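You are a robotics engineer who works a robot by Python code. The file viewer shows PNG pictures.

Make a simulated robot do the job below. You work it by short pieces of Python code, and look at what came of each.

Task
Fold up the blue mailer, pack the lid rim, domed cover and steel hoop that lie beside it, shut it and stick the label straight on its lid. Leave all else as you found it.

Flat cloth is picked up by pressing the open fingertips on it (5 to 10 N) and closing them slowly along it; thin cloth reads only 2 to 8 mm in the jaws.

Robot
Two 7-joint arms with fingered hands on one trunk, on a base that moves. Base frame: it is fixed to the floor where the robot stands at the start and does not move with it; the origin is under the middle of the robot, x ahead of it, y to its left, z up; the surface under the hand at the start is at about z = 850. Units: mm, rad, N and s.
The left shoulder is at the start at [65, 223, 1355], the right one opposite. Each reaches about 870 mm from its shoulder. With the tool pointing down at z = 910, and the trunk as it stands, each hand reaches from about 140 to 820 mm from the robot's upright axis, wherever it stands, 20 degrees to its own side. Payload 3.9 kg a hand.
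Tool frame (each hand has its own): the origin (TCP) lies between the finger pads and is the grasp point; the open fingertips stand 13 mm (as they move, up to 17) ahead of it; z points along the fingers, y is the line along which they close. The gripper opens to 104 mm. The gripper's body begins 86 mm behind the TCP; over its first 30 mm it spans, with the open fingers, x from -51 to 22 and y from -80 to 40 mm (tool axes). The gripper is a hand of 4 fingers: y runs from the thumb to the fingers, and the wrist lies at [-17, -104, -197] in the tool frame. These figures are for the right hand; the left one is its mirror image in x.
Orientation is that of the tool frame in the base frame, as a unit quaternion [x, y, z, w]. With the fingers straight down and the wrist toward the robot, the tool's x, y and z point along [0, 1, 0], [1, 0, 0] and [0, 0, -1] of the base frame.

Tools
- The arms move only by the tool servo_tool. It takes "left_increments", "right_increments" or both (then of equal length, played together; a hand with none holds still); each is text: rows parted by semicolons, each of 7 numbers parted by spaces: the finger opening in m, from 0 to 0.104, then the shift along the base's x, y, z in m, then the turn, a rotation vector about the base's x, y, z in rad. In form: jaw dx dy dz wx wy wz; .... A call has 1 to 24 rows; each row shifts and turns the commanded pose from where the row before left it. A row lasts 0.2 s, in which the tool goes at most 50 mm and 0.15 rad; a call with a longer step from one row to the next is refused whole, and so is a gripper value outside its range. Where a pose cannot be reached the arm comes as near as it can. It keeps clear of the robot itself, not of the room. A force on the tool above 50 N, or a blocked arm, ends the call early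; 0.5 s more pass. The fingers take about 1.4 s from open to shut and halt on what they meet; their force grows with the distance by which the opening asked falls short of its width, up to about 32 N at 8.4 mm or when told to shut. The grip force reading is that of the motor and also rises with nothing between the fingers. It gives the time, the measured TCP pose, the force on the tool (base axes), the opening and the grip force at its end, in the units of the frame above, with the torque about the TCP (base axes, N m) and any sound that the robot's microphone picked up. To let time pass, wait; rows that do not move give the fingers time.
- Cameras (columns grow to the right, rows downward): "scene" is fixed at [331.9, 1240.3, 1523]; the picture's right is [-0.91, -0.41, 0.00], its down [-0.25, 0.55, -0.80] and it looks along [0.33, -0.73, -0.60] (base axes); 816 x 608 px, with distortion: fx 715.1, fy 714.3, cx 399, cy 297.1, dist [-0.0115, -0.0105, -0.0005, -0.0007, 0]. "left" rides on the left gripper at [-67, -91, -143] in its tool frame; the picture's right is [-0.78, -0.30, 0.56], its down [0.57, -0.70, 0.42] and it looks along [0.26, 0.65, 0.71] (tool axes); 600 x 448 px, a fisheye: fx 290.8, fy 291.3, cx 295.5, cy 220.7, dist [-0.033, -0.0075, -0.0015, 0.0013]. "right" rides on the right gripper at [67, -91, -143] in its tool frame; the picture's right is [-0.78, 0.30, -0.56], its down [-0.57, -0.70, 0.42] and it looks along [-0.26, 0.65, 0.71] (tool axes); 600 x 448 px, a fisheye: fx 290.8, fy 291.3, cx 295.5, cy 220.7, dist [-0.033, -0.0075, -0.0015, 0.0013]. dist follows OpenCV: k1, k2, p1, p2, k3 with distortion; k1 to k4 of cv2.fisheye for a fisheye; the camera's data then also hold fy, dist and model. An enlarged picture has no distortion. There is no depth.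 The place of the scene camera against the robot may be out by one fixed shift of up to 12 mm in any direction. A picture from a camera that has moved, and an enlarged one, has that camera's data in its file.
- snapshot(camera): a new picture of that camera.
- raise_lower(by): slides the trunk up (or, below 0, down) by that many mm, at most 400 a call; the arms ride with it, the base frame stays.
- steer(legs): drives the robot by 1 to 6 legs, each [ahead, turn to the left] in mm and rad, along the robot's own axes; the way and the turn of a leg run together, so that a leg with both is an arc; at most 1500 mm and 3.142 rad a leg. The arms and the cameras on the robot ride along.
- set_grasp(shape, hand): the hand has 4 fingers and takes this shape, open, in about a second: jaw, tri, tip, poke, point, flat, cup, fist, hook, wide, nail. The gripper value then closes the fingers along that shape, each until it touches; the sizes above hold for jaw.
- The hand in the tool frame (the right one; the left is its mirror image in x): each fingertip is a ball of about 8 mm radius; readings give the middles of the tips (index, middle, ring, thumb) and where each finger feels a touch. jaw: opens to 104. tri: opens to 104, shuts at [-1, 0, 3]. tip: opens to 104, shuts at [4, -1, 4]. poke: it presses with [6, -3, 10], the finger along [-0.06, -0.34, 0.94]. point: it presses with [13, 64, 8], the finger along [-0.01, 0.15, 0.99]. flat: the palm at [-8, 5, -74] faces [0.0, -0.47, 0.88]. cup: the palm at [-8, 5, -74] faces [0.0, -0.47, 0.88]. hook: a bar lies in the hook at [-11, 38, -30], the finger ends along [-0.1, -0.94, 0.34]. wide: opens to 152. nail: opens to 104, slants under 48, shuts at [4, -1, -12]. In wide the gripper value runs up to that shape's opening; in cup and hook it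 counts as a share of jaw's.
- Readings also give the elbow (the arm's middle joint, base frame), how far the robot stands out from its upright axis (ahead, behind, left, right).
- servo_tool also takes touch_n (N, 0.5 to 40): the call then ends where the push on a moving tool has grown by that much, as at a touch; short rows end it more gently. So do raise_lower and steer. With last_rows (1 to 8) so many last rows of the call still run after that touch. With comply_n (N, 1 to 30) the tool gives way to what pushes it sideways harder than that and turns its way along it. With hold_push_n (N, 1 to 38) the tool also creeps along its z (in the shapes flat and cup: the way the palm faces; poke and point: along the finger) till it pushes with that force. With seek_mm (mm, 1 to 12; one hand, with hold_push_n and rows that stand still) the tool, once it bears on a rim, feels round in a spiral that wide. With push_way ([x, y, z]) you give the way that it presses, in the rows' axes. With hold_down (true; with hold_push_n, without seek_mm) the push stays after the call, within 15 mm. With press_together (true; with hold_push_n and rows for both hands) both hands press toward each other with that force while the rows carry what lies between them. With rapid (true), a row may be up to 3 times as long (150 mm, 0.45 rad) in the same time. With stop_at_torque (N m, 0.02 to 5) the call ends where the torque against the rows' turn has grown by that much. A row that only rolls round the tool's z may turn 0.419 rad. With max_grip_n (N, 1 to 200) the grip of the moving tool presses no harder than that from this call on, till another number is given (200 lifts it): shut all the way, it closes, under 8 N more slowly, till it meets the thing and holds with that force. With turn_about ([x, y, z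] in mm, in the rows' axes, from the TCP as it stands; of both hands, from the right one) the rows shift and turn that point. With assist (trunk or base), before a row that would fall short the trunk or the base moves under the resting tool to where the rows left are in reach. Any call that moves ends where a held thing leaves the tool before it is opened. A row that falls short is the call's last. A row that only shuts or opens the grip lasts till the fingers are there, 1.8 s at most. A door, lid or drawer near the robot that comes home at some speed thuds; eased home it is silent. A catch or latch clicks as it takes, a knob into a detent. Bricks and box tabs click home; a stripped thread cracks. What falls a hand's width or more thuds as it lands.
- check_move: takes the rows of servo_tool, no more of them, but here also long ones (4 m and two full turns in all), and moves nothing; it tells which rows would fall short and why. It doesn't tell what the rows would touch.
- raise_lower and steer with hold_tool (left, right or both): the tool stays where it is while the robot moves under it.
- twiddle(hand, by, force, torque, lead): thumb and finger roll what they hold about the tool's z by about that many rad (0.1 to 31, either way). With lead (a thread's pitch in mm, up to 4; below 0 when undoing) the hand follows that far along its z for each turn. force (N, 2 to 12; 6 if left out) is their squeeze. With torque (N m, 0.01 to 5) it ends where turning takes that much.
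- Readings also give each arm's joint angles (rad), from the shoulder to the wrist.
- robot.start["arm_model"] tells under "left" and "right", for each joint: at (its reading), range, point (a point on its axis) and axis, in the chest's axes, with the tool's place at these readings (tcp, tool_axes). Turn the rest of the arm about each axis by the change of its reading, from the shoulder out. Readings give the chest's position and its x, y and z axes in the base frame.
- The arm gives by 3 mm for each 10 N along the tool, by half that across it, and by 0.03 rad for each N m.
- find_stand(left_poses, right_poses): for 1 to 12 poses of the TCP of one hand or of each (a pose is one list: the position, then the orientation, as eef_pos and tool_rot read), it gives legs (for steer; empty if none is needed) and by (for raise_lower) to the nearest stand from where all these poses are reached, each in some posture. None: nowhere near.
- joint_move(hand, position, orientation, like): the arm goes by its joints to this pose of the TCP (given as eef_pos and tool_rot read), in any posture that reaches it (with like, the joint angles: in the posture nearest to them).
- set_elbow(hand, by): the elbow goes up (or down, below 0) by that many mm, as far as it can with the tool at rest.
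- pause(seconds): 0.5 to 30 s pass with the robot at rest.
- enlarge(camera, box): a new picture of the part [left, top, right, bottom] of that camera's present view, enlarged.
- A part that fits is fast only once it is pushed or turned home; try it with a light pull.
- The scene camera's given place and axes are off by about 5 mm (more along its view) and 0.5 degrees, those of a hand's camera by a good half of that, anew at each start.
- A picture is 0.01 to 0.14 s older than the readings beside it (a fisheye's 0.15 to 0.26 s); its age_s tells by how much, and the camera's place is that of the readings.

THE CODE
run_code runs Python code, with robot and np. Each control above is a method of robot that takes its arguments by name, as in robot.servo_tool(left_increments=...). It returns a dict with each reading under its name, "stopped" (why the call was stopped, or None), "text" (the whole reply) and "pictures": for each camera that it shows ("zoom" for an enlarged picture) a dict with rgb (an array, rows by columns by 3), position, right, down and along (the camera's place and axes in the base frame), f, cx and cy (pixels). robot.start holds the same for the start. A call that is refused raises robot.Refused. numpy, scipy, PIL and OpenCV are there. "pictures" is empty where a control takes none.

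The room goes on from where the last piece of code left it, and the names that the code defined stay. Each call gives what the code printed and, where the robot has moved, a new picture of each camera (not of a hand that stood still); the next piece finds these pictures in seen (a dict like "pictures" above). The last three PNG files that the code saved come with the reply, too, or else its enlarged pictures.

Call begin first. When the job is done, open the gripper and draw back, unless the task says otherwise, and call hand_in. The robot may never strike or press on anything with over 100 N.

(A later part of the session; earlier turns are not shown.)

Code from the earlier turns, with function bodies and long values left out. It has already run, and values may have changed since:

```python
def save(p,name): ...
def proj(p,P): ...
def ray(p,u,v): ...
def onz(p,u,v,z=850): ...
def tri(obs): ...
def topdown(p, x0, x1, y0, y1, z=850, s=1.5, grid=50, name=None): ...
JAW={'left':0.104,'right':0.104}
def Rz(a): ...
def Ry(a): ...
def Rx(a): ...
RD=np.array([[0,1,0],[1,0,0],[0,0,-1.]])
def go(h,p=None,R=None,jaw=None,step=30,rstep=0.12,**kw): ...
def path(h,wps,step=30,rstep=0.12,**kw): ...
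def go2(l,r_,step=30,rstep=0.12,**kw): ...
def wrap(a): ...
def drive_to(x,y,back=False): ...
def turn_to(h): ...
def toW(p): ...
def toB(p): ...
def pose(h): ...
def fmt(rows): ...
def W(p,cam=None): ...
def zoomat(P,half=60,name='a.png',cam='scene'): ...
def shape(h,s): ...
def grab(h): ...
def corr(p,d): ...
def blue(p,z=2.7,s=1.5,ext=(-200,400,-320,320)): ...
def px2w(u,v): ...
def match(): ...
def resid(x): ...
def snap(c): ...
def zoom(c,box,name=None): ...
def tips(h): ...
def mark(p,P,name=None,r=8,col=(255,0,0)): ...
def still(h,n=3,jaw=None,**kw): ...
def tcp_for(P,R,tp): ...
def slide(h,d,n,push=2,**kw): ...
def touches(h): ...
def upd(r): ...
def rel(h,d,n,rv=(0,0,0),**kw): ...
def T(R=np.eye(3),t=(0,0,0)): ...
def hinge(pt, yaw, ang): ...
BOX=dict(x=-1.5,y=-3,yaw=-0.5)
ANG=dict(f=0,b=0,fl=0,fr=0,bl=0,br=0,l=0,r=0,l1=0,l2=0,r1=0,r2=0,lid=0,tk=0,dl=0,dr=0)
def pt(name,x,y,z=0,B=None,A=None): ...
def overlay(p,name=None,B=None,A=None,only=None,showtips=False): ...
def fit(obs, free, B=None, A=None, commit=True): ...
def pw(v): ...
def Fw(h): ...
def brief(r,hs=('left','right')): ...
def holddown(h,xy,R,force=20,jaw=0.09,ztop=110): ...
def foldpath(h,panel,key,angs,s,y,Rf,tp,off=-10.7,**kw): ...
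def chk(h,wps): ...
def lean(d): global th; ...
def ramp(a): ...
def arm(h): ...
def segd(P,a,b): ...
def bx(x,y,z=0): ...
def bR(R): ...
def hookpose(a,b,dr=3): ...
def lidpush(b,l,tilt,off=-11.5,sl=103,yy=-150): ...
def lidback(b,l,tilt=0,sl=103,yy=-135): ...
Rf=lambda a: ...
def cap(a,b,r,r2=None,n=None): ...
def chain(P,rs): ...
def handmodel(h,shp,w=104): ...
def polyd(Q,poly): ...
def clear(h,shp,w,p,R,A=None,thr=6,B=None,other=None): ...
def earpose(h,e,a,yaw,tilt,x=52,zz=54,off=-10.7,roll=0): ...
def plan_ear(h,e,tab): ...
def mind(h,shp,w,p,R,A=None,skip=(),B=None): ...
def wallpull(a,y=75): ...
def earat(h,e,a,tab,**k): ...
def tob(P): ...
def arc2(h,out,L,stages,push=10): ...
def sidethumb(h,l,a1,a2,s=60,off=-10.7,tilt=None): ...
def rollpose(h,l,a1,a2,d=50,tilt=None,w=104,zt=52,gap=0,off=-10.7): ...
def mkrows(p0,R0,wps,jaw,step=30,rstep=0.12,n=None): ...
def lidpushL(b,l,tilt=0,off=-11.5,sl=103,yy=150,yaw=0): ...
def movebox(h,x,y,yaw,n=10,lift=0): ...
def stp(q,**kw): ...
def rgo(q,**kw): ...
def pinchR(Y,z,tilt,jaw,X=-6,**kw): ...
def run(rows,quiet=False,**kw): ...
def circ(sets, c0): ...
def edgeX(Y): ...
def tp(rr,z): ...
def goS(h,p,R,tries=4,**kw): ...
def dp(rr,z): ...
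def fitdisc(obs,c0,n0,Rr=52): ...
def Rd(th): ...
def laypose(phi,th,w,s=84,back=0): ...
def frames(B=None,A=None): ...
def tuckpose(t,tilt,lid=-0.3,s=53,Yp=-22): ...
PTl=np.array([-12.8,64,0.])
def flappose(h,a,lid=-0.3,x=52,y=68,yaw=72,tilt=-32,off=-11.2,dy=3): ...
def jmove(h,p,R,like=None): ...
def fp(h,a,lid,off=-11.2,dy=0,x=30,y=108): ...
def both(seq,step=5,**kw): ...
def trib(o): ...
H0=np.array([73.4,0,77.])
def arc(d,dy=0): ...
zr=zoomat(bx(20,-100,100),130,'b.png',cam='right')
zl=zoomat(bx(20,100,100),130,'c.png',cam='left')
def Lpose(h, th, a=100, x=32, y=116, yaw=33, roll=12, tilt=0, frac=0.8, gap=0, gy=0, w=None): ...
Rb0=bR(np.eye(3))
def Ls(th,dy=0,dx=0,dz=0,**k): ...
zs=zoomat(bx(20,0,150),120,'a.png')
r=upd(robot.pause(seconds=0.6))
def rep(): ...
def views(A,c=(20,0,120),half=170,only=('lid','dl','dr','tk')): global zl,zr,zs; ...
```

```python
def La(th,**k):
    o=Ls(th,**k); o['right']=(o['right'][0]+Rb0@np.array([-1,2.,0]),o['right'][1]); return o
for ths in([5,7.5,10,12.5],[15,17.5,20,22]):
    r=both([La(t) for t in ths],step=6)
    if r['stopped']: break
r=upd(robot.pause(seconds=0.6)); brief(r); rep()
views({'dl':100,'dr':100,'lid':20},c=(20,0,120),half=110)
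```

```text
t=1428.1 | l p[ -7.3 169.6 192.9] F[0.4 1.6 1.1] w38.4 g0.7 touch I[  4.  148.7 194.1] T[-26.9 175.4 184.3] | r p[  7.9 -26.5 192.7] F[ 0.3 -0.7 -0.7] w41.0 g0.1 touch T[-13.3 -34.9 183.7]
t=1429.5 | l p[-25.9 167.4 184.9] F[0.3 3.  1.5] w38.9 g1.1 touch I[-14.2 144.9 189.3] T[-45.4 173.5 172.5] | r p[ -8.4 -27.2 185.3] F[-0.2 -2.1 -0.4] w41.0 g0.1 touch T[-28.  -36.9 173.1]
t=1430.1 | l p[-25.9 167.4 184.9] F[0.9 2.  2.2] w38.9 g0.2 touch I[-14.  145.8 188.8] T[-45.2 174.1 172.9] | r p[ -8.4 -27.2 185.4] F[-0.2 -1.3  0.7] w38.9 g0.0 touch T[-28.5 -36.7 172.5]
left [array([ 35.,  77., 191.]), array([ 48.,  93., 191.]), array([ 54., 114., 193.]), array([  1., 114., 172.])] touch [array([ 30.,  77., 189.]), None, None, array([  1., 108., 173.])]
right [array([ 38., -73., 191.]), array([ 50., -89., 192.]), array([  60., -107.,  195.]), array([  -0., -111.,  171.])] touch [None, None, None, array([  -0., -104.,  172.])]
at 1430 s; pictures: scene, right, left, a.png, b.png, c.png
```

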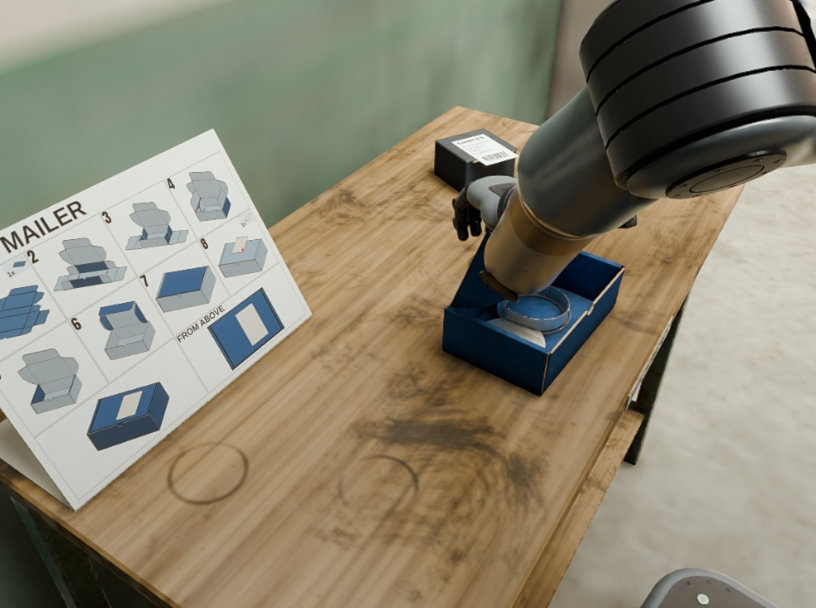

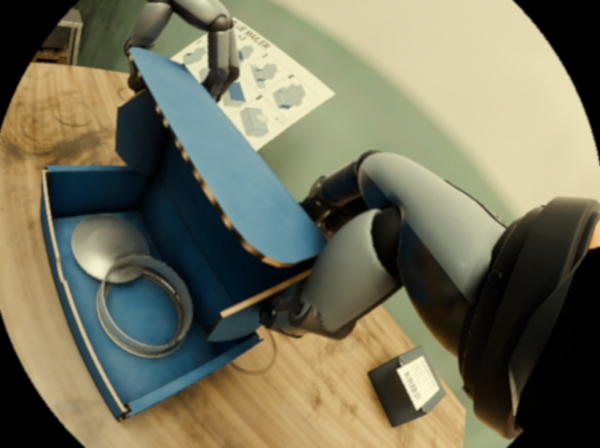

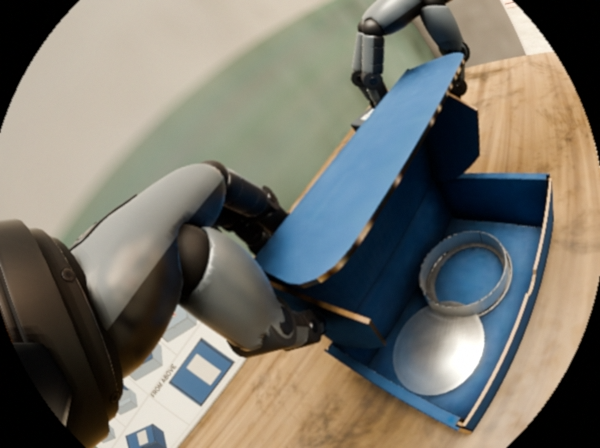

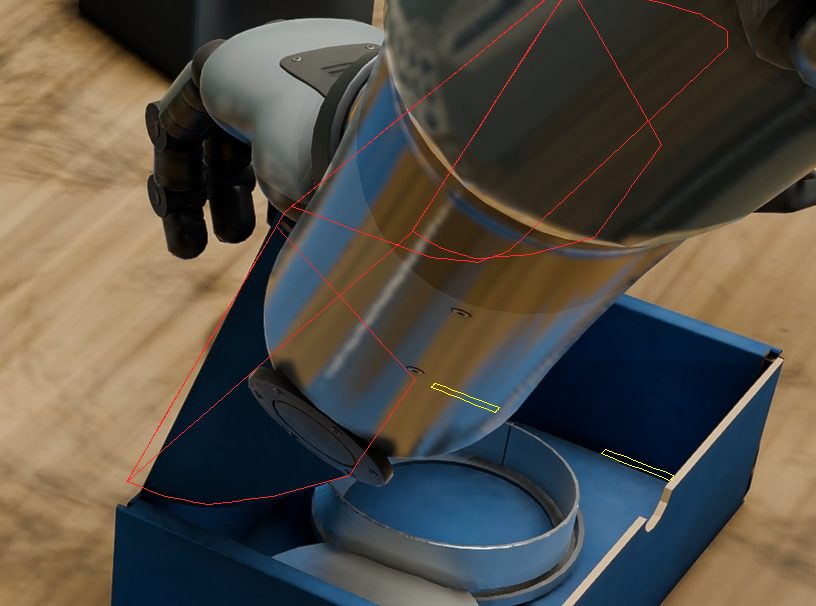

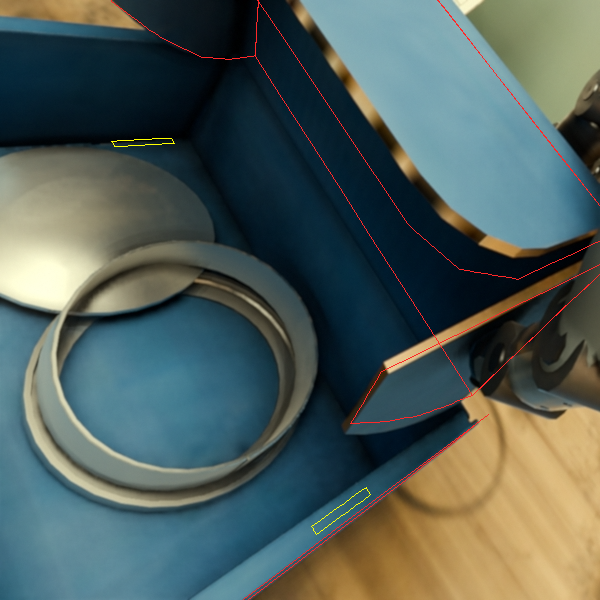

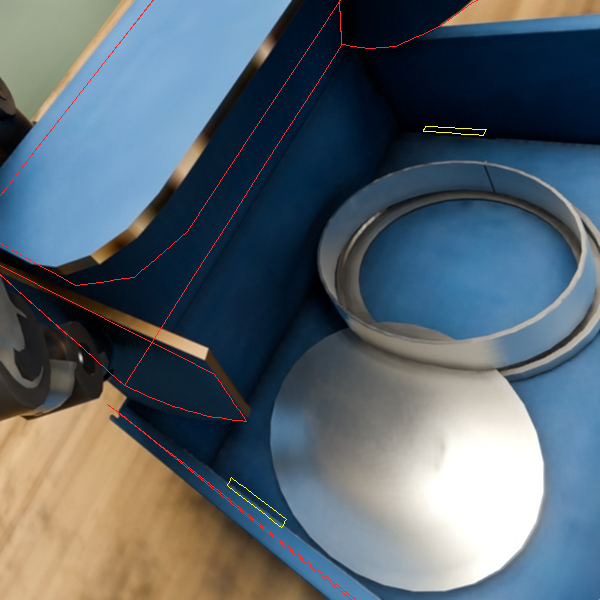

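```python
c=bx(-5,0); BOX['x'],BOX['y']=c[0],c[1]
for ths in([(22,114),(25,113),(28,112),(31,111)],[(34,110),(37,110),(40,110),(42,110)]):
    r=both([La(t,y=y) for t,y in ths],step=7)
    if r['stopped']: break
r=upd(robot.pause(seconds=0.6)); brief(r); rep()
views({'dl':100,'dr':100,'lid':40},c=(0,0,100),half=130)
```

```text
t=1431.4 | l p[-42.8 164.5 169.5] F[-0.8  2.3  2.2] w39.0 g1.3 touch I[-30.7 143.2 173.5] T[-60.8 171.  154.8] | r p[-27.9 -27.7 169.5] F[ 0.8 -1.9  2.1] w41.8 g0.0 touch I[-18.8  -3.1 174.9] T[-47.  -36.6 154.4]
t=1432.7 | l p[-60.2 164.3 154.3] F[0.8 1.3 1.2] w38.9 g0.8 touch I[-48.8 141.9 160.2] T[-75.7 170.2 136.7] | r p[-42.7 -33.8 152.4] F[ 0.7 -0.9  1.2] w40.9 g0.0 touch I[-35.5  -9.7 158.3] T[-59.2 -42.1 133.7]
t=1433.3 | l p[-59.9 164.3 154.6] F[0.4 1.4 1.6] w38.9 g0.7 touch I[-48.9 141.7 160.6] T[-76.  170.2 137.8] | r p[-42.6 -33.7 152.6] F[ 0.9 -1.   0.4] w40.9 g0.1 touch I[-35.4  -9.6 158.4] T[-58.9 -43.5 134. ]
left [array([  5.,  77., 165.]), array([ 16.,  93., 168.]), array([ 21., 113., 171.]), array([-26., 114., 137.])] touch [array([ -0.,  76., 161.]), None, None, array([-25., 107., 138.])]
right [array([  5., -76., 163.]), array([ 17., -93., 167.]), array([  26., -110.,  173.]), array([ -27., -115.,  132.])] touch [array([  0., -76., 158.]), None, None, array([ -26., -108.,  134.])]
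at 1433 s; pictures: scene, right, left, a.png, b.png, c.png
```

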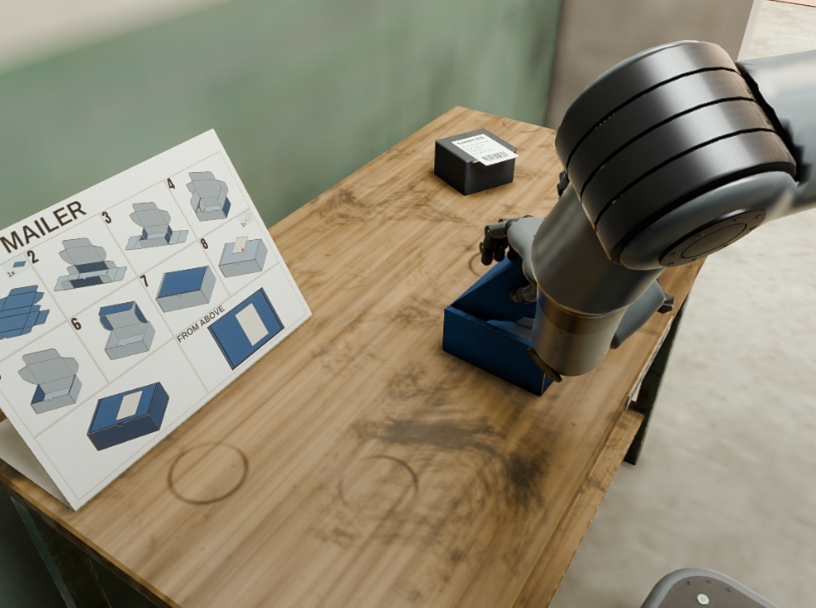

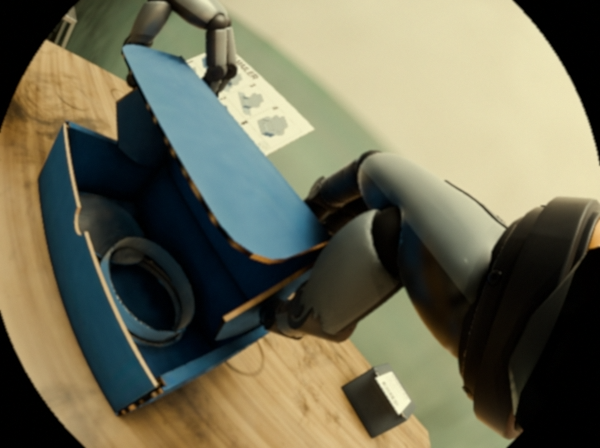

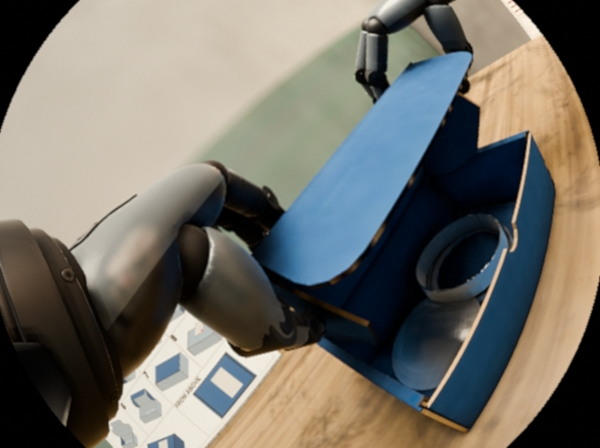

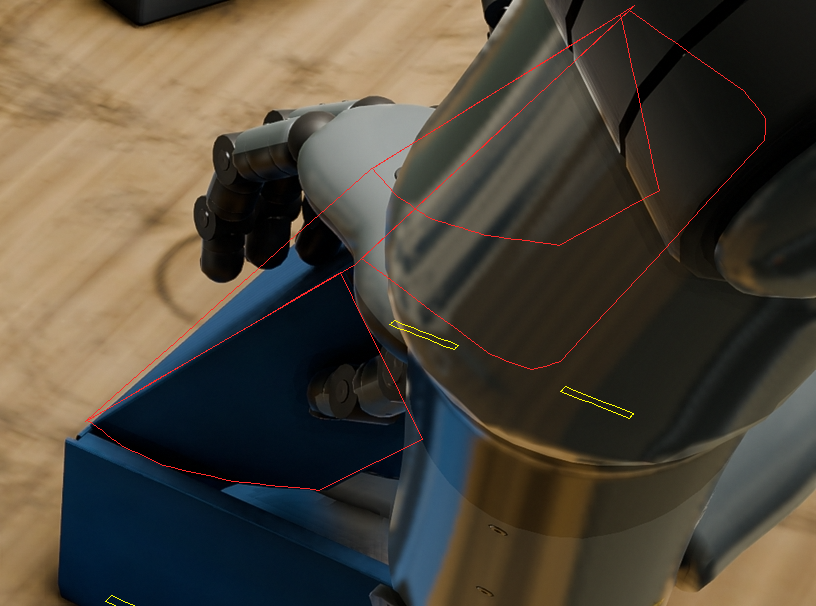

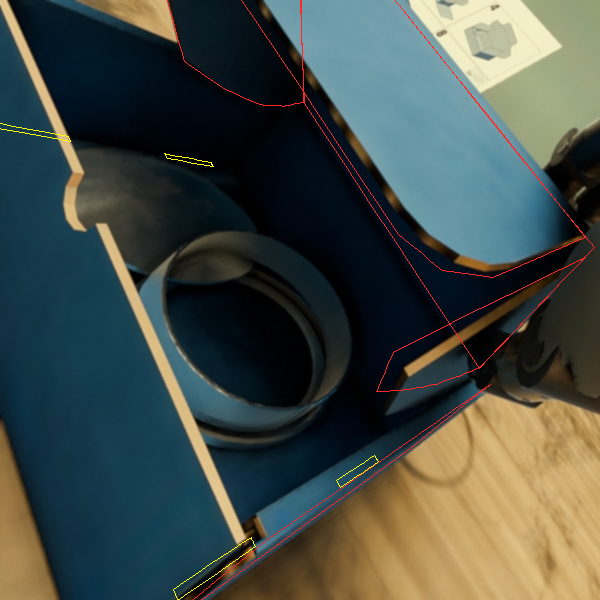

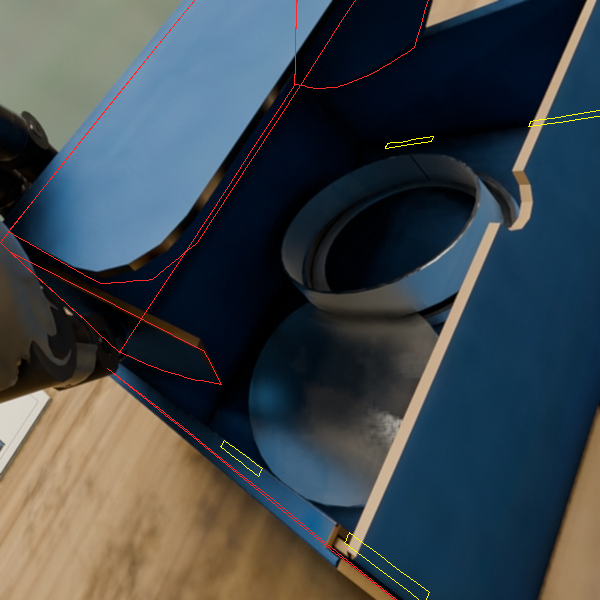

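```python
ANG['tk']=63
for h in('left','right'):
    for th in(52,64,68):
        p,R,w=Lpose(h,th,y=114); A={'lid':th-2,'dl':100,'dr':100}
        print(h,th,tob(p).round(0),w,clear(h,'jaw',w,p,R,A=A,thr=14),'cam',tob(p+R@np.array([70 if h=='right' else -70,-97,-150])).round(0),'wrist',tob(p+R@np.array([-17 if h=='right' else 17,-104,-197])).round(0))
    chk(h,[Lpose(h,th,y=114)[:2] for th in(52,64,68)])
```

```text
left 52 [-23.  99. 141.] 40.0 I-lid -1, M-lid 9, T-dl -1 cam [-210.  125.  172.] wrist [-199.  209.  222.]
left 64 [-33.  99. 119.] 40.5 I-lid -1, M-lid 9, T-fl 13, T-dl -1, T-l 13, T-l1 10, T-l2 13 cam [-223.  124.  119.] wrist [-220.  209.  170.]
left 68 [-35.  99. 112.] 40.5 I-lid -1, M-lid 9, T-f 10, T-fl 5, T-dl -1, T-l 5, T-l1 2, T-l2 5 cam [-225.  124.  101.] wrist [-225.  209.  152.]
every row is in reach
left fingertips at the last pose, as now bent (base frame): [[492.0, 478.0, 976.0], [504.0, 492.0, 983.0], [512.0, 511.0, 987.0], [481.0, 518.0, 939.0]]
right 52 [-23. -99. 141.] 40.0 I-lid -1, M-lid 9, T-dr -1 cam [-210. -125.  172.] wrist [-199. -209.  222.]
right 64 [-33. -99. 119.] 40.5 I-lid -1, M-lid 9, T-fr 13, T-dr -1, T-r 13, T-r1 10, T-r2 13 cam [-223. -124.  119.] wrist [-220. -209.  170.]
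right 68 [-35. -99. 112.] 40.5 I-lid -1, M-lid 9, T-f 10, T-fr 5, T-dr -1, T-r 5, T-r1 2, T-r2 5 cam [-225. -124.  101.] wrist [-225. -209.  152.]
every row is in reach
right fingertips at the last pose, as now bent (base frame): [[460.0, 329.0, 979.0], [466.0, 311.0, 986.0], [469.0, 292.0, 995.0], [433.0, 295.0, 939.0]]
at 1433 s; pictures: scene
```

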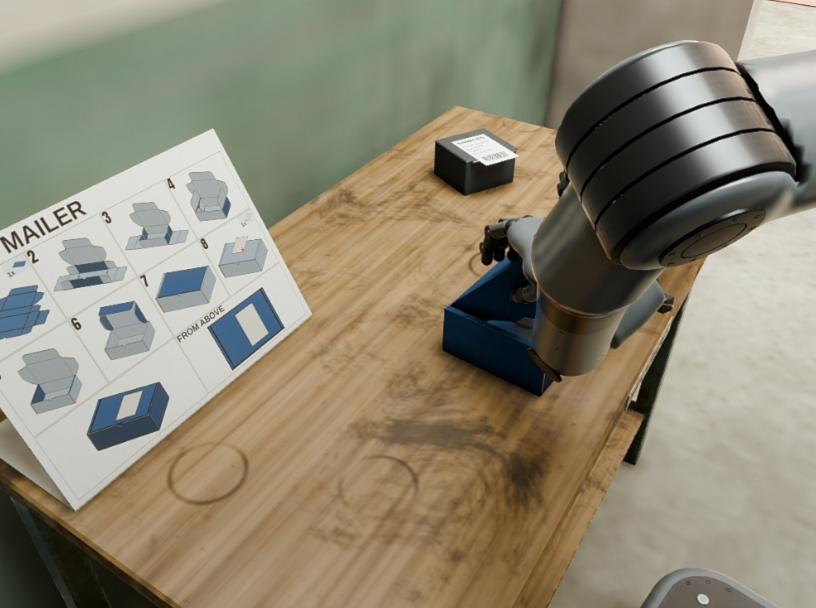

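```python
for ths in([(45,111),(48,112),(51,113)],[(54,114),(57,114),(60,114),(62,114)]):
    r=both([La(t,y=y) for t,y in ths],step=7)
    if r['stopped']: break
rep()
r=both([La(62,y=114,dy=14)],step=3)
r=upd(robot.pause(seconds=0.6)); brief(r); rep()
views({'dl':90,'dr':90,'lid':60},c=(-20,0,90),half=150)
```

```text
t=1434.4 | l p[-71.6 164.4 142.7] F[1.  2.3 2. ] w39.1 g0.1 touch I[-59.4 142.9 151.1] T[-85.7 170.8 124. ] | r p[-55.2 -33.6 143.4] F[ 0.4 -1.2 -1.2] w40.8 g0.2 touch I[-49.2  -9.3 151.6] T[-68.7 -41.2 123.9]
t=1435.9 | l p[-81.7 161.8 123.8] F[2.  1.8 2.1] w38.8 g0.3 touch I[-72.  139.6 133. ] T[-92.7 168.4 103.8] | r p[-65.5 -30.5 123.7] F[ 0.3 -1.3  0. ] w39.0 g0.0 touch T[-74.7 -39.2 103.2]
left [array([-20.,  76., 138.]), array([-11.,  93., 144.]), array([ -7., 113., 148.]), array([-42., 114., 102.])] touch [array([-23.,  76., 133.]), None, None, array([-41., 106., 104.])]
right [array([-20., -71., 138.]), array([-10., -87., 145.]), array([  -3., -105.,  153.]), array([ -43., -109.,  100.])] touch [None, None, None, array([ -42., -102.,  103.])]
t=1437.9 STOP:stopped in row 6 (left hand): the held thing left the tool; the commanded pose is now the measured o | l p[-83.5 174.5 120.2] F[ 0.6  0.1 -0.2] w41.9 g0.1 touch I[-74.1 150.9 129.6] | r p[-66.3 -48.  123. ] F[-0.1 -0.   0.8] w40.2 g0.1
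t=1438.5 | l p[-83.5 174.1 120.6] F[0.5 0.5 0.8] w42.1 g0.0 touch I[-72.9 150.9 130.1] | r p[-66.4 -48.  123.1] F[-0.2 -0.   0.1] w40.2 g0.0
left [array([-20.,  88., 135.]), array([-11., 104., 143.]), array([ -2., 122., 150.]), array([-43., 127.,  98.])] touch [array([-23.,  87., 130.]), None, None, None]
Traceback (most recent call last):
  File "code237", line 6, in <module>
    r=upd(robot.pause(seconds=0.6)); brief(r); rep()
                                               ~~~^^
  File "code233", line 4, in rep
    for h in('left','right'): print(h,[tob(t).round(0) for t in tips(h)],'touch',[None if t is None else tob(t).round(0) for t in touches(h)])
                                                                                                                                  ~~~~~~~^^^
TypeError: 'NoneType' object is not iterable
at 1438 s; pictures: scene, right, left
```

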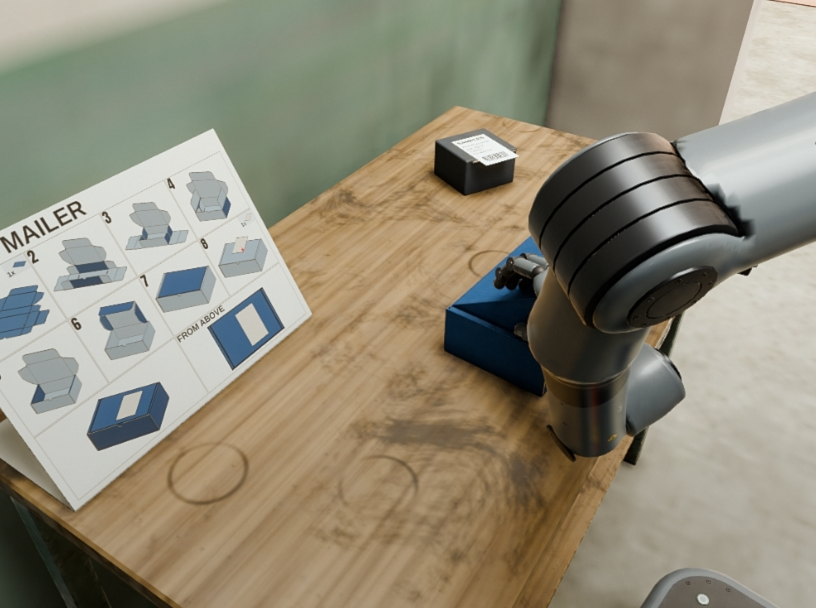

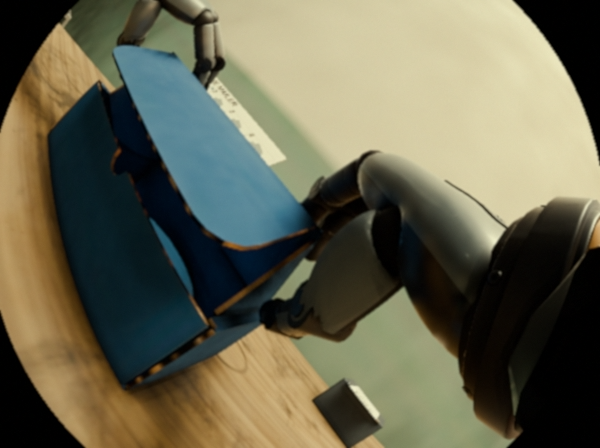

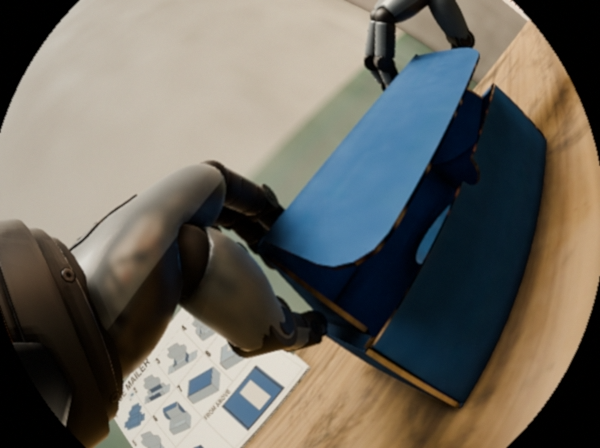

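```python
def rep():
    for h in('left','right'): print(h,[tob(t).round(0) for t in tips(h)],'touch',[None if t is None else tob(t).round(0) for t in (touches(h) or [])])
for t in(58,53,48,44):
    r=both([La(t,y=114,dy=16)],step=6); 
r=upd(robot.pause(seconds=0.6)); brief(r); rep()
views({'dl':88,'dr':88,'lid':48},c=(-20,0,90),half=150)
```

```text
t=1439.3 | l p[-81.6 178.  130.5] F[-0.  -0.3  0.9] w41.5 g0.0 touch I[-71.4 155.3 139. ] | r p[-61.5 -47.6 130.8] F[-0.2 -0.2 -0.4] w40.2 g0.2
t=1440.2 | l p[-75.1 178.3 138.7] F[-0.3 -0.5  0.4] w41.8 g0.1 | r p[-57.7 -48.1 138.3] F[-0.   1.1  0.4] w40.3 g0.1 touch I[-51.2 -23.2 146.5]
t=1441.1 | l p[-70.4 178.5 147.6] F[0.4 0.2 0.1] w41.8 g0.1 | r p[-51.4 -48.  145.7] F[ 0.4 -0.1  0.4] w40.2 g0.2
t=1441.9 | l p[-64.1 181.3 154.3] F[ 0.3 -0.5 -0.5] w41.8 g0.1 | r p[-46.8 -48.5 155.4] F[-0.3  1.1 -0.5] w40.2 g0.0
t=1442.5 | l p[-64.4 181.3 154.1] F[ 0.2 -0.3 -0.2] w41.8 g0.0 | r p[-46.6 -48.6 155.4] F[ 0.  -0.   0.2] w40.2 g0.2
left [array([  3.,  93., 165.]), array([ 14., 110., 171.]), array([ 23., 128., 176.]), array([-29., 132., 135.])] touch []
right [array([  1., -91., 167.]), array([  11., -107.,  170.]), array([  20., -125.,  177.]), array([ -31., -128.,  136.])] touch []
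at 1442 s; pictures: scene, right, left, a.png, b.png, c.png
```

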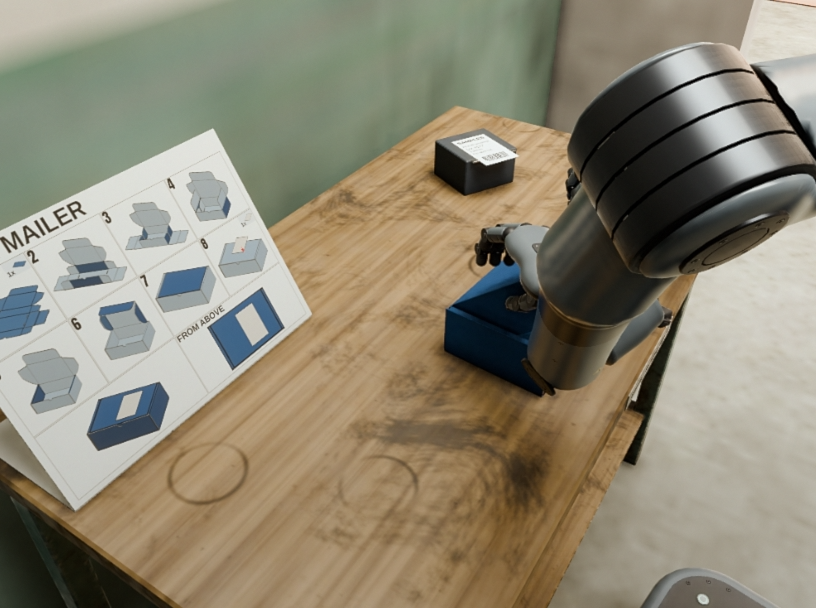

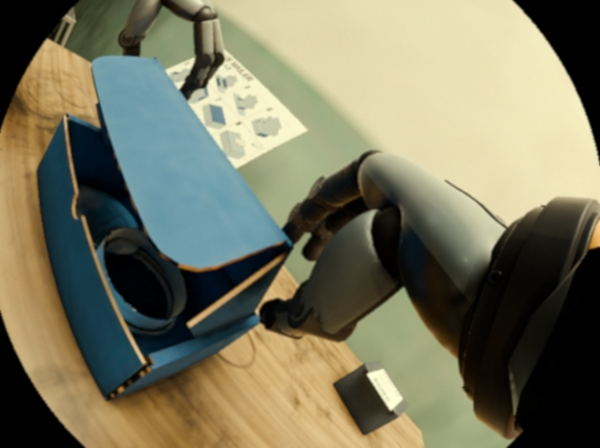

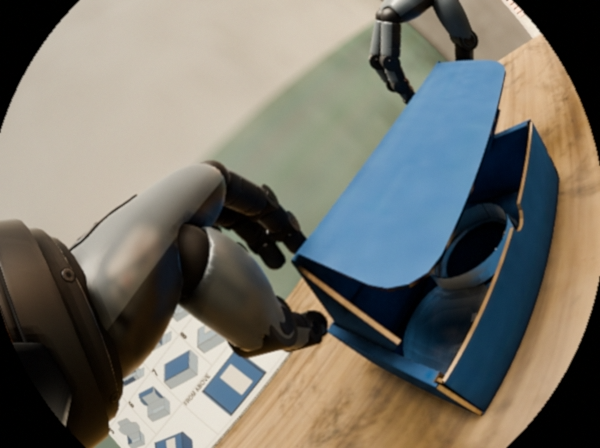

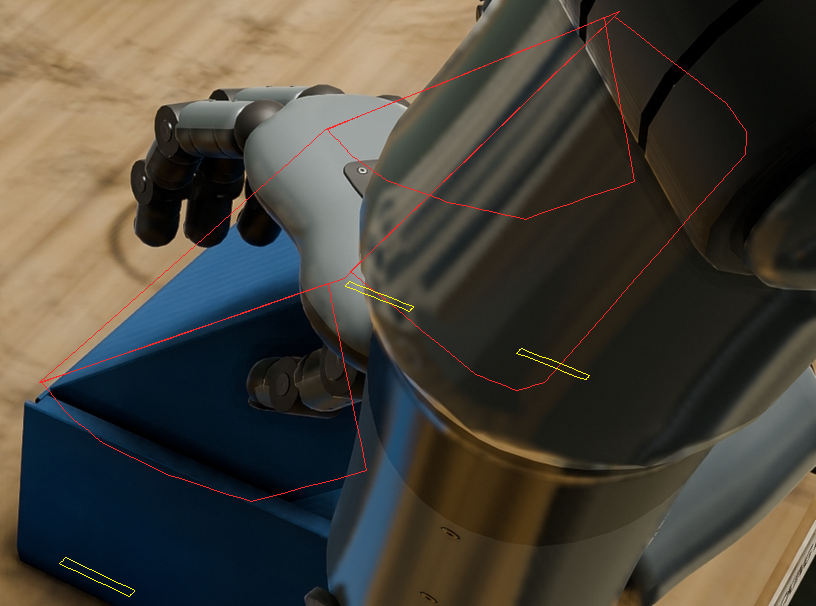

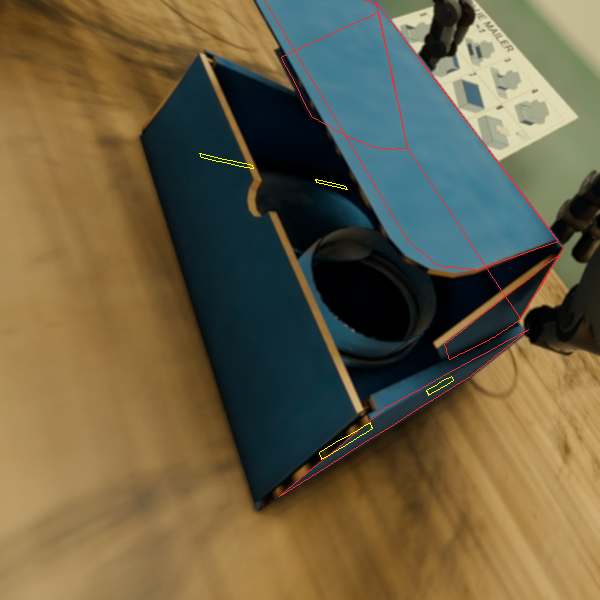

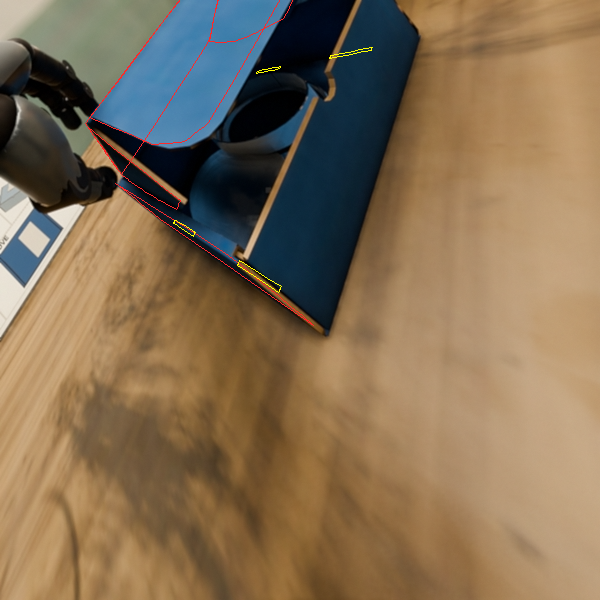

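```python
zr=zoom('right',[20,30,340,420],'b.png'); zl=zoom('left',[270,40,590,430],'c.png')
print(zr['rgb'].shape)
```

```text
(600, 600, 3)
at 1442 s; pictures: b.png, c.png
```

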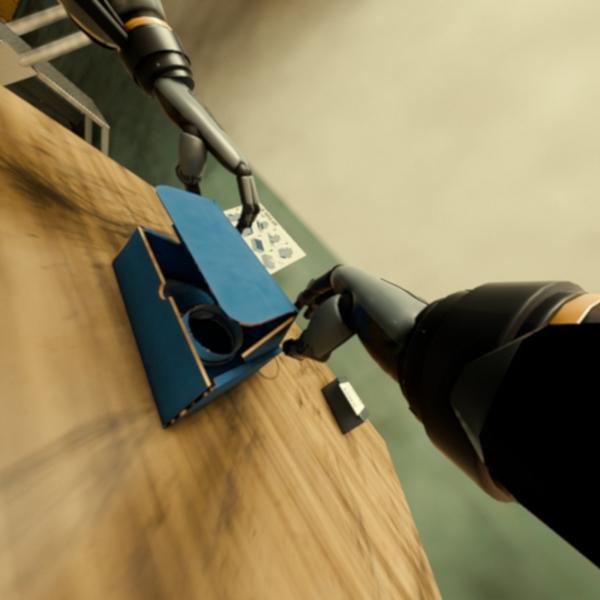

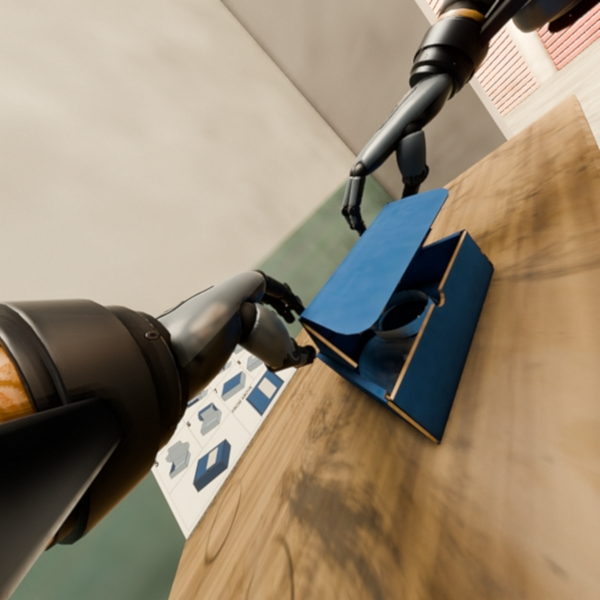

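```python
zr=zoom('right',[30,130,250,400],'b.png'); zl=zoom('left',[370,110,570,400],'c.png')
zr=zoom('right',[20,150,240,370],'b.png'); zl=zoom('left',[360,160,580,380],'c.png')
```

```text
at 1442 s; pictures: b.png, c.png
```

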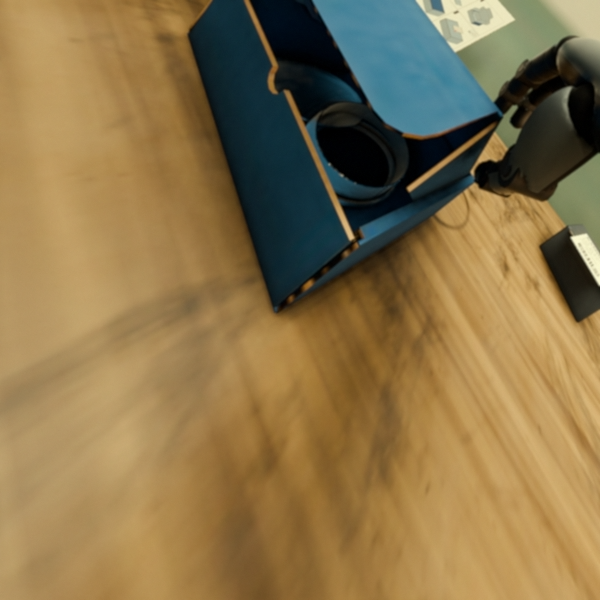

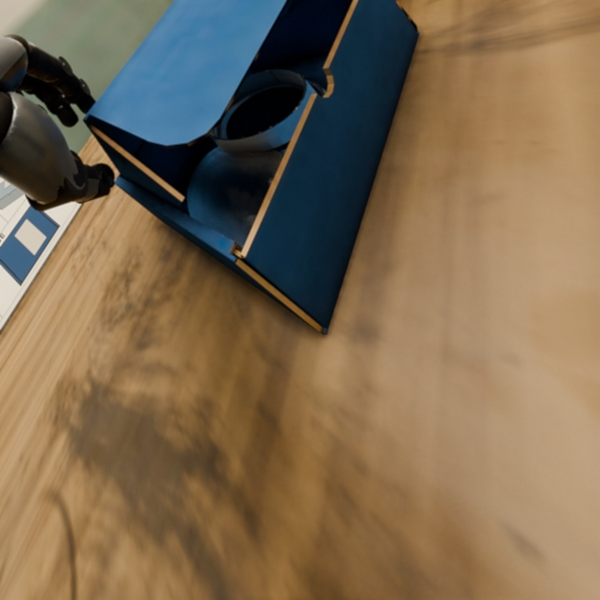

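```python
print('notch L',trib([(zr,275,66),(zl,316,96)])); print('notch R',trib([(zr,288,91),(zl,327,66)]))
print('bot FL',trib([(zr,189,35),(zl,326,335)])); print('bot FR',trib([(zr,277,312),(zl,419,33)]))
print('top R end',tob(onz(zr,353,238,77)),'top L end',tob(onz(zl,244,254,77)))
print('botFR',tob(onz(zr,277,312,0)),'botFL',tob(onz(zl,326,335,0)))
def onY(p,u,v,Y):
    o=tob(p['position']); d=Rz(-BOX['yaw'])@ray(p,u,v); return o+d*(Y-o[1])/d[1]
print('crease R',onY(zr,501,114,-108),'crease L',onY(zl,85,119,108))
print('dr tip',onY(zr,409,190,-111),'dl tip',onY(zl,183,199,111))
```

```text
notch L (array([-86.2,  12.7,  75.7]), array([0.5, 0.5]))
notch R (array([-86.2, -11.4,  77. ]), array([0.4, 0.4]))
bot FL (array([-82.1, 120.7,   0.9]), array([0.5, 0.5]))
bot FR (array([ -82.6, -119.8,   -0.2]), array([0.3, 0.3]))
top R end [ -86.9 -116.3   77. ] top L end [-86.3 116.1  77. ]
botFR [ -83.1 -119.8    0. ] botFL [-82.2 120.6   0. ]
crease R [ -48.8 -108.   174.2] crease L [-44.3 108.  172.4]
dr tip [ -65.7 -111.   103.5] dl tip [-66.5 111.  104.9]
at 1442 s; pictures: none, as the robot has not moved
```

```python
c=bx(-4.8,0.3); BOX['x'],BOX['y']=c[0],c[1]; BOX['yaw']-=0.1
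ANG.update(b=93.2,lid=47,dl=88,dr=88,tk=63,f=85.8); H0=np.array([71.8,0,77.2])
RBK=bR(Ry(12)@Rz(-95)@Ry(-10)@RD)
def bkpose(X=83,Y=0,z=50): return tcp_for(bx(X,Y,z),RBK,PTl),RBK
p,R=bkpose(); print(tob(p),clear('left','point',0,p,R,thr=12),'wrist',p+R@np.array([17,-104,-197]),'cam',tob(p+R@np.array([-70,-97,-150])))
def Tpose(th,t,n=38,b=38,Y=0,lift=0,w=None,ref=108,back=0):
    # rigid L: thumb at depth n below the lid plane, fingers on the lid top; slid along the lid so that the thumb meets the tuck at angle t
    def thumb_u(t):
        c,s_=np.cos(np.radians(t)),np.sin(np.radians(t)); s=(n+10*c)/s_; return 148+s*c+10*s_,s
    ur,_=thumb_u(ref); u,s=thumb_u(t); u+=back
    Tq=np.array([u,n]); Fq=np.array([148-b+(u-ur),-9.5])
    L=np.linalg.norm(Tq-Fq); w=L-16.5
    def wd(q): return H0+Ry(-th)@np.array([-(q[1]-lift),0,q[0]])
    Tw,Fw_=wd(Tq),wd(Fq); y=(Fw_-Tw)/L; tilt=-np.degrees(np.arctan2(y[2],y[0]))
    Rh=Ry(tilt)@RD; p=(Tw+Fw_)/2+y*0.25-Rh@np.array([0,0,3.2])+[0,Y,0]
    return bx(*p),bR(Rh),w,tilt,s
for th,t in[(50,60),(52,90),(54,108),(63,108),(70,108)]:
    p,R,w,tl,s=Tpose(th,t); A={'lid':th-3.2,'tk':t}
    print(th,t,tob(p).round(0),round(w,1),round(tl),round(s),clear('right','jaw',w,p,R,A=A,thr=10,other=('left','point',0,*bkpose())))
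chk('right',[Tpose(*a)[:2] for a in[(50,60),(54,108),(70,108),(90,108)]])
chk('left',[(bkpose(110,60,200)),bkpose()])
```

```text
[98.5 61.7 35.3] I-b -1, I-lid 8, T-b 2, T-lid 7 wrist [ 99.  275.7 201.4] cam [ 67.9 188.9 175.6]
50 60 [-63.   0. 174.] 43.2 -13 50 I-lid -1, I-tk 2, M-lid -1, M-tk 2, R-lid 1, R-tk 3, T-tk -0
52 90 [-48.  -0. 155.] 43.2 -15 38 I-lid -1, M-lid -1, R-lid 1, T-tk -0
54 108 [-41.  -0. 144.] 43.2 -17 37 I-lid -1, M-lid -1, R-lid 1, T-tk -0
63 108 [-50.   0. 126.] 43.2 -26 37 I-lid -1, M-lid -1, R-lid 1, T-tk -0
70 108 [-55.   0. 110.] 43.2 -33 37 I-lid -1, M-lid -1, R-lid 1, T-f 10, T-tk -0
every row is in reach
right fingertips at the last pose, as now bent (base frame): [[461.0, 416.0, 935.0], [457.0, 396.0, 935.0], [450.0, 376.0, 937.0], [424.0, 414.0, 890.0]]
every row is in reach
left fingertips at the last pose, as now bent (base frame): [[588.0, 414.0, 888.0], [607.0, 407.0, 885.0], [627.0, 403.0, 884.0], [611.0, 466.0, 877.0]]
at 1442 s; pictures: scene
```

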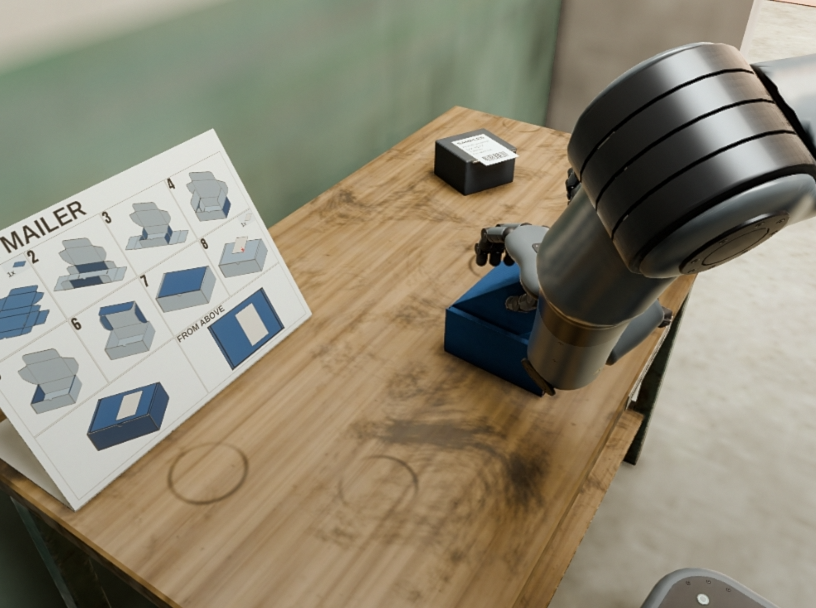

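```python
r=both([{h:(pose(h)[0]+Rb0@np.array([0,70*s,45]),pose(h)[1]) for h,s in(('left',1),('right',-1))}],step=20)
shape('left','point'); JAW['left']=0.0
r=path('left',[bkpose(100,70,190),bkpose(100,0,130),bkpose(95,0,50)],step=25)
r=upd(robot.pause(seconds=0.6)); brief(r); rep(); print(arm('left'),r['left_joint angles'])
```

```text
t=1444.0 | l p[-69.5 250.1 199.3] F[0.  0.2 0.2] w41.8 g0.1 | r p[ -40.9 -117.6  201. ] F[-0.1 -0.1 -0.3] w40.2 g0.0
left point [[-13.4, 66.5, -1.7], [10.8, -7.0, -54.4], [30.5, -10.9, -55.3], [-20.8, 32.0, -26.3]] 0.1 None
t=1446.8 | l p[-60.3 246.1 196.7] F[-0.8  0.8 -0.7] w0.1 g0.1 | left hand out of reach, approached as far as the arm can=row 2 (row 2: joint 3, 7 at its end (1 is at the shoulder); short by 11.0 mm and 0.105 rad)
t=1447.4 | l p[-60.  245.8 196.7] F[-0.1 -0.1  0.3] w0.1 g0.1 | r p[ -40.8 -117.6  201.8] F[ 0.1 -0.5 -0.1] w40.2 g0.1
left [array([ 32., 132., 228.]), array([-23., 206., 241.]), array([-15., 223., 247.]), array([ -5., 155., 231.])] touch []
right [array([   5., -160.,  213.]), array([  16., -177.,  217.]), array([  25., -194.,  223.]), array([ -26., -198.,  182.])] touch []
(array([-219.5,  355.7,  308. ]), array([-379.1,  481.6,  579.4])) [1.714, 1.716, -2.543, 2.035, -1.709, -0.565, 3.009]
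at 1447 s; pictures: scene, right, left
```

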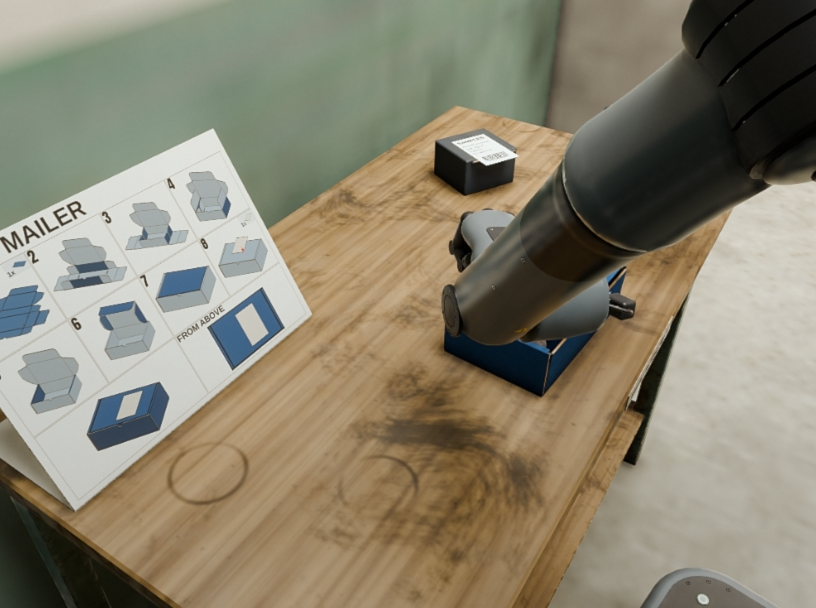

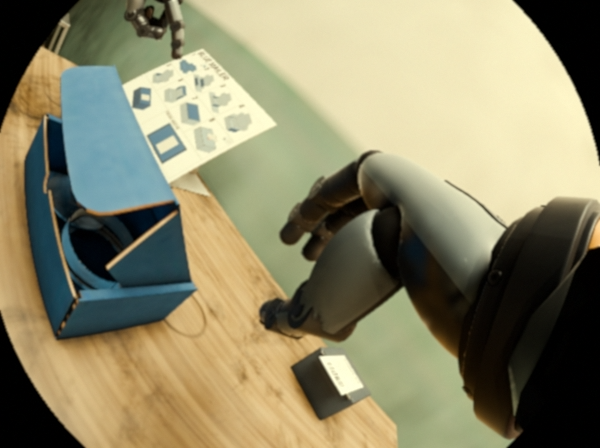

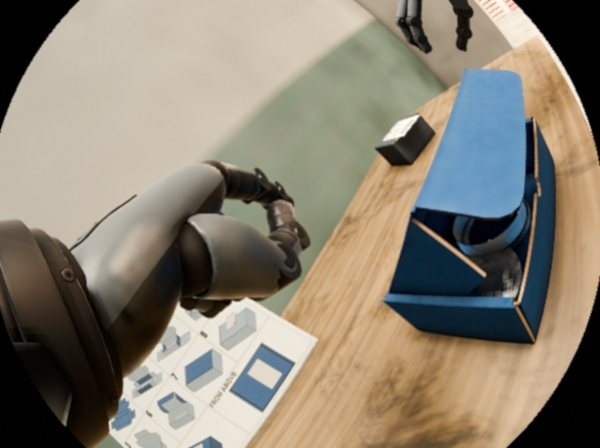

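```python
for h in('left','right'):
    m=robot.start['arm_model'][h]; print(h,[(j['at'],j['range']) for j in (m['joints'] if 'joints' in m else m)] if not isinstance(m,dict) or 'joints' in m else m)
print(r['right_joint angles'])
chk('left',[(np.array([-70,320,330.]),pose('left')[1])])
```

```text
left {'at': [-0.26634, 0.53861, -0.10891, 2.50909, 0.28344, -1.49592, 0.42935], 'range': [[-1.15192, 2.96706], [-0.40143, 2.56563], [-2.56563, 2.56563], [0.03491, 2.51327], [-2.86234, 2.86234], [-2.00713, 2.00713], [-3.00197, 3.00197]], 'point': [[69.8, 153.5, 0.1], [64.4, 222.8, 0.8], [42.2, 266.4, -70.9], [18.9, 367.7, -247.1], [121.1, 330.9, -216.0], [319.9, 290.7, -87.9], [353.0, 290.7, -131.9]], 'axis': [[0.0, -0.9553, -0.2955], [0.9648, 0.0778, -0.2513], [0.2556, -0.5028, 0.8258], [-0.1666, -0.8643, -0.4746], [-0.7692, 0.4151, -0.4858], [-0.3325, -0.9092, -0.2505], [-0.6018, 0.0, 0.7987]], 'slides': [False, False, False, False, False, False, False], 'tcp': [424.3, 273.8, -284.5], 'tool_axes': [[0.0, 1.0, 0.0], [1.0, 0.0, 0.0], [0.0, 0.0, -1.0]]}
right {'at': [0.45745, 0.69918, -0.82816, 1.82125, 0.26826, -1.20532, 1.01281], 'range': [[-1.15192, 2.96706], [-0.40143, 2.56563], [-2.56563, 2.56563], [0.03491, 2.51327], [-2.86234, 2.86234], [-2.00713, 2.00713], [-3.00197, 3.00197]], 'point': [[69.8, -153.6, 0.1], [78.9, -222.5, 2.1], [114.2, -275.9, -56.5], [218.5, -380.8, -197.8], [302.1, -307.2, -217.2], [485.1, -156.0, -183.0], [518.2, -156.0, -227.0]], 'axis': [[0.0, -0.9553, 0.2955], [-0.8971, -0.1305, -0.4221], [0.4071, -0.6155, -0.6749], [0.5447, -0.4295, 0.7203], [0.6095, 0.7927, 0.0118], [0.6779, -0.5288, 0.5107], [0.6018, 0.0002, -0.7987]], 'slides': [False, False, False, False, False, False, False], 'tcp': [589.5, -139.2, -379.6], 'tool_axes': [[-0.0008, 1.0, -0.0004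], [1.0, 0.0008, -0.0001], [-0.0001, -0.0004, -1.0]]}
[0.593, 1.422, -1.311, 2.129, -1.108, -0.428, 2.131]
left hand would fall short: row 1 (row 1: joint 3, 7 at its end (1 is at the shoulder); short by 145.0 mm and 0.017 rad; another posture of the arm reaches the last pose; with assist the robot looks for a place from which the rows are in reach)
left fingertips at the last pose, as now bent (base frame): [[568.0, 595.0, 1210.0], [531.0, 679.0, 1224.0], [542.0, 694.0, 1229.0], [538.0, 624.0, 1214.0]]
at 1447 s; pictures: scene
```

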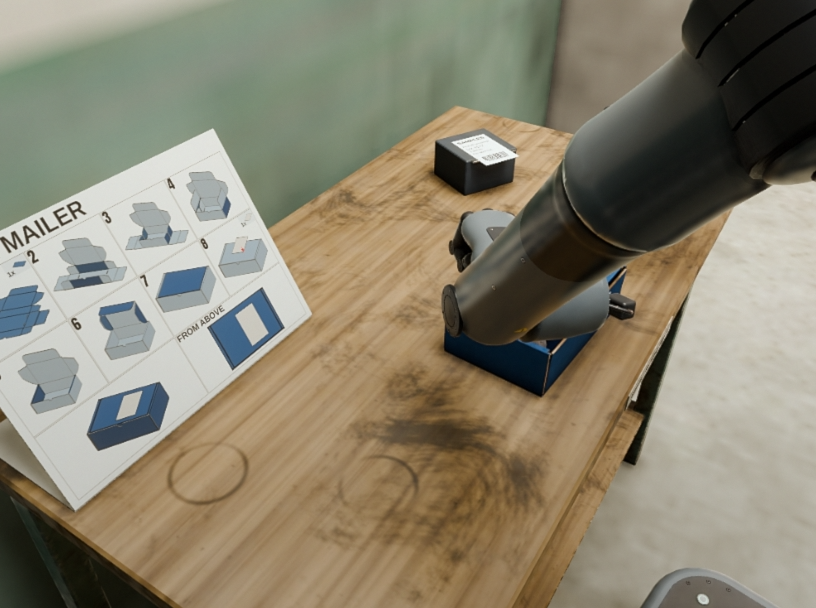

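```python
print(r.get('trunk travel left (down, up)'), r['chest position'])
r=upd(robot.raise_lower(by=200)); brief(r); print(r.get('trunk travel left (down, up)'), r['chest position'])
```

```text
[-793.0, 147.0] [8.7, 468.4, 1339.5]
t=1449.7 | l p[-59.1 246.5 341.6] F[-0.6  0.1  1.1] w0.1 g0.1 | r p[ -41.5 -118.   346.8] F[-0.4  1.1  0.4] w40.2 g0.1 | right hand out of reach, approached as far as the arm can=row 1
[-940.0, 0.0] [9.7, 468.6, 1488.5]
at 1450 s; pictures: scene, right, left
```

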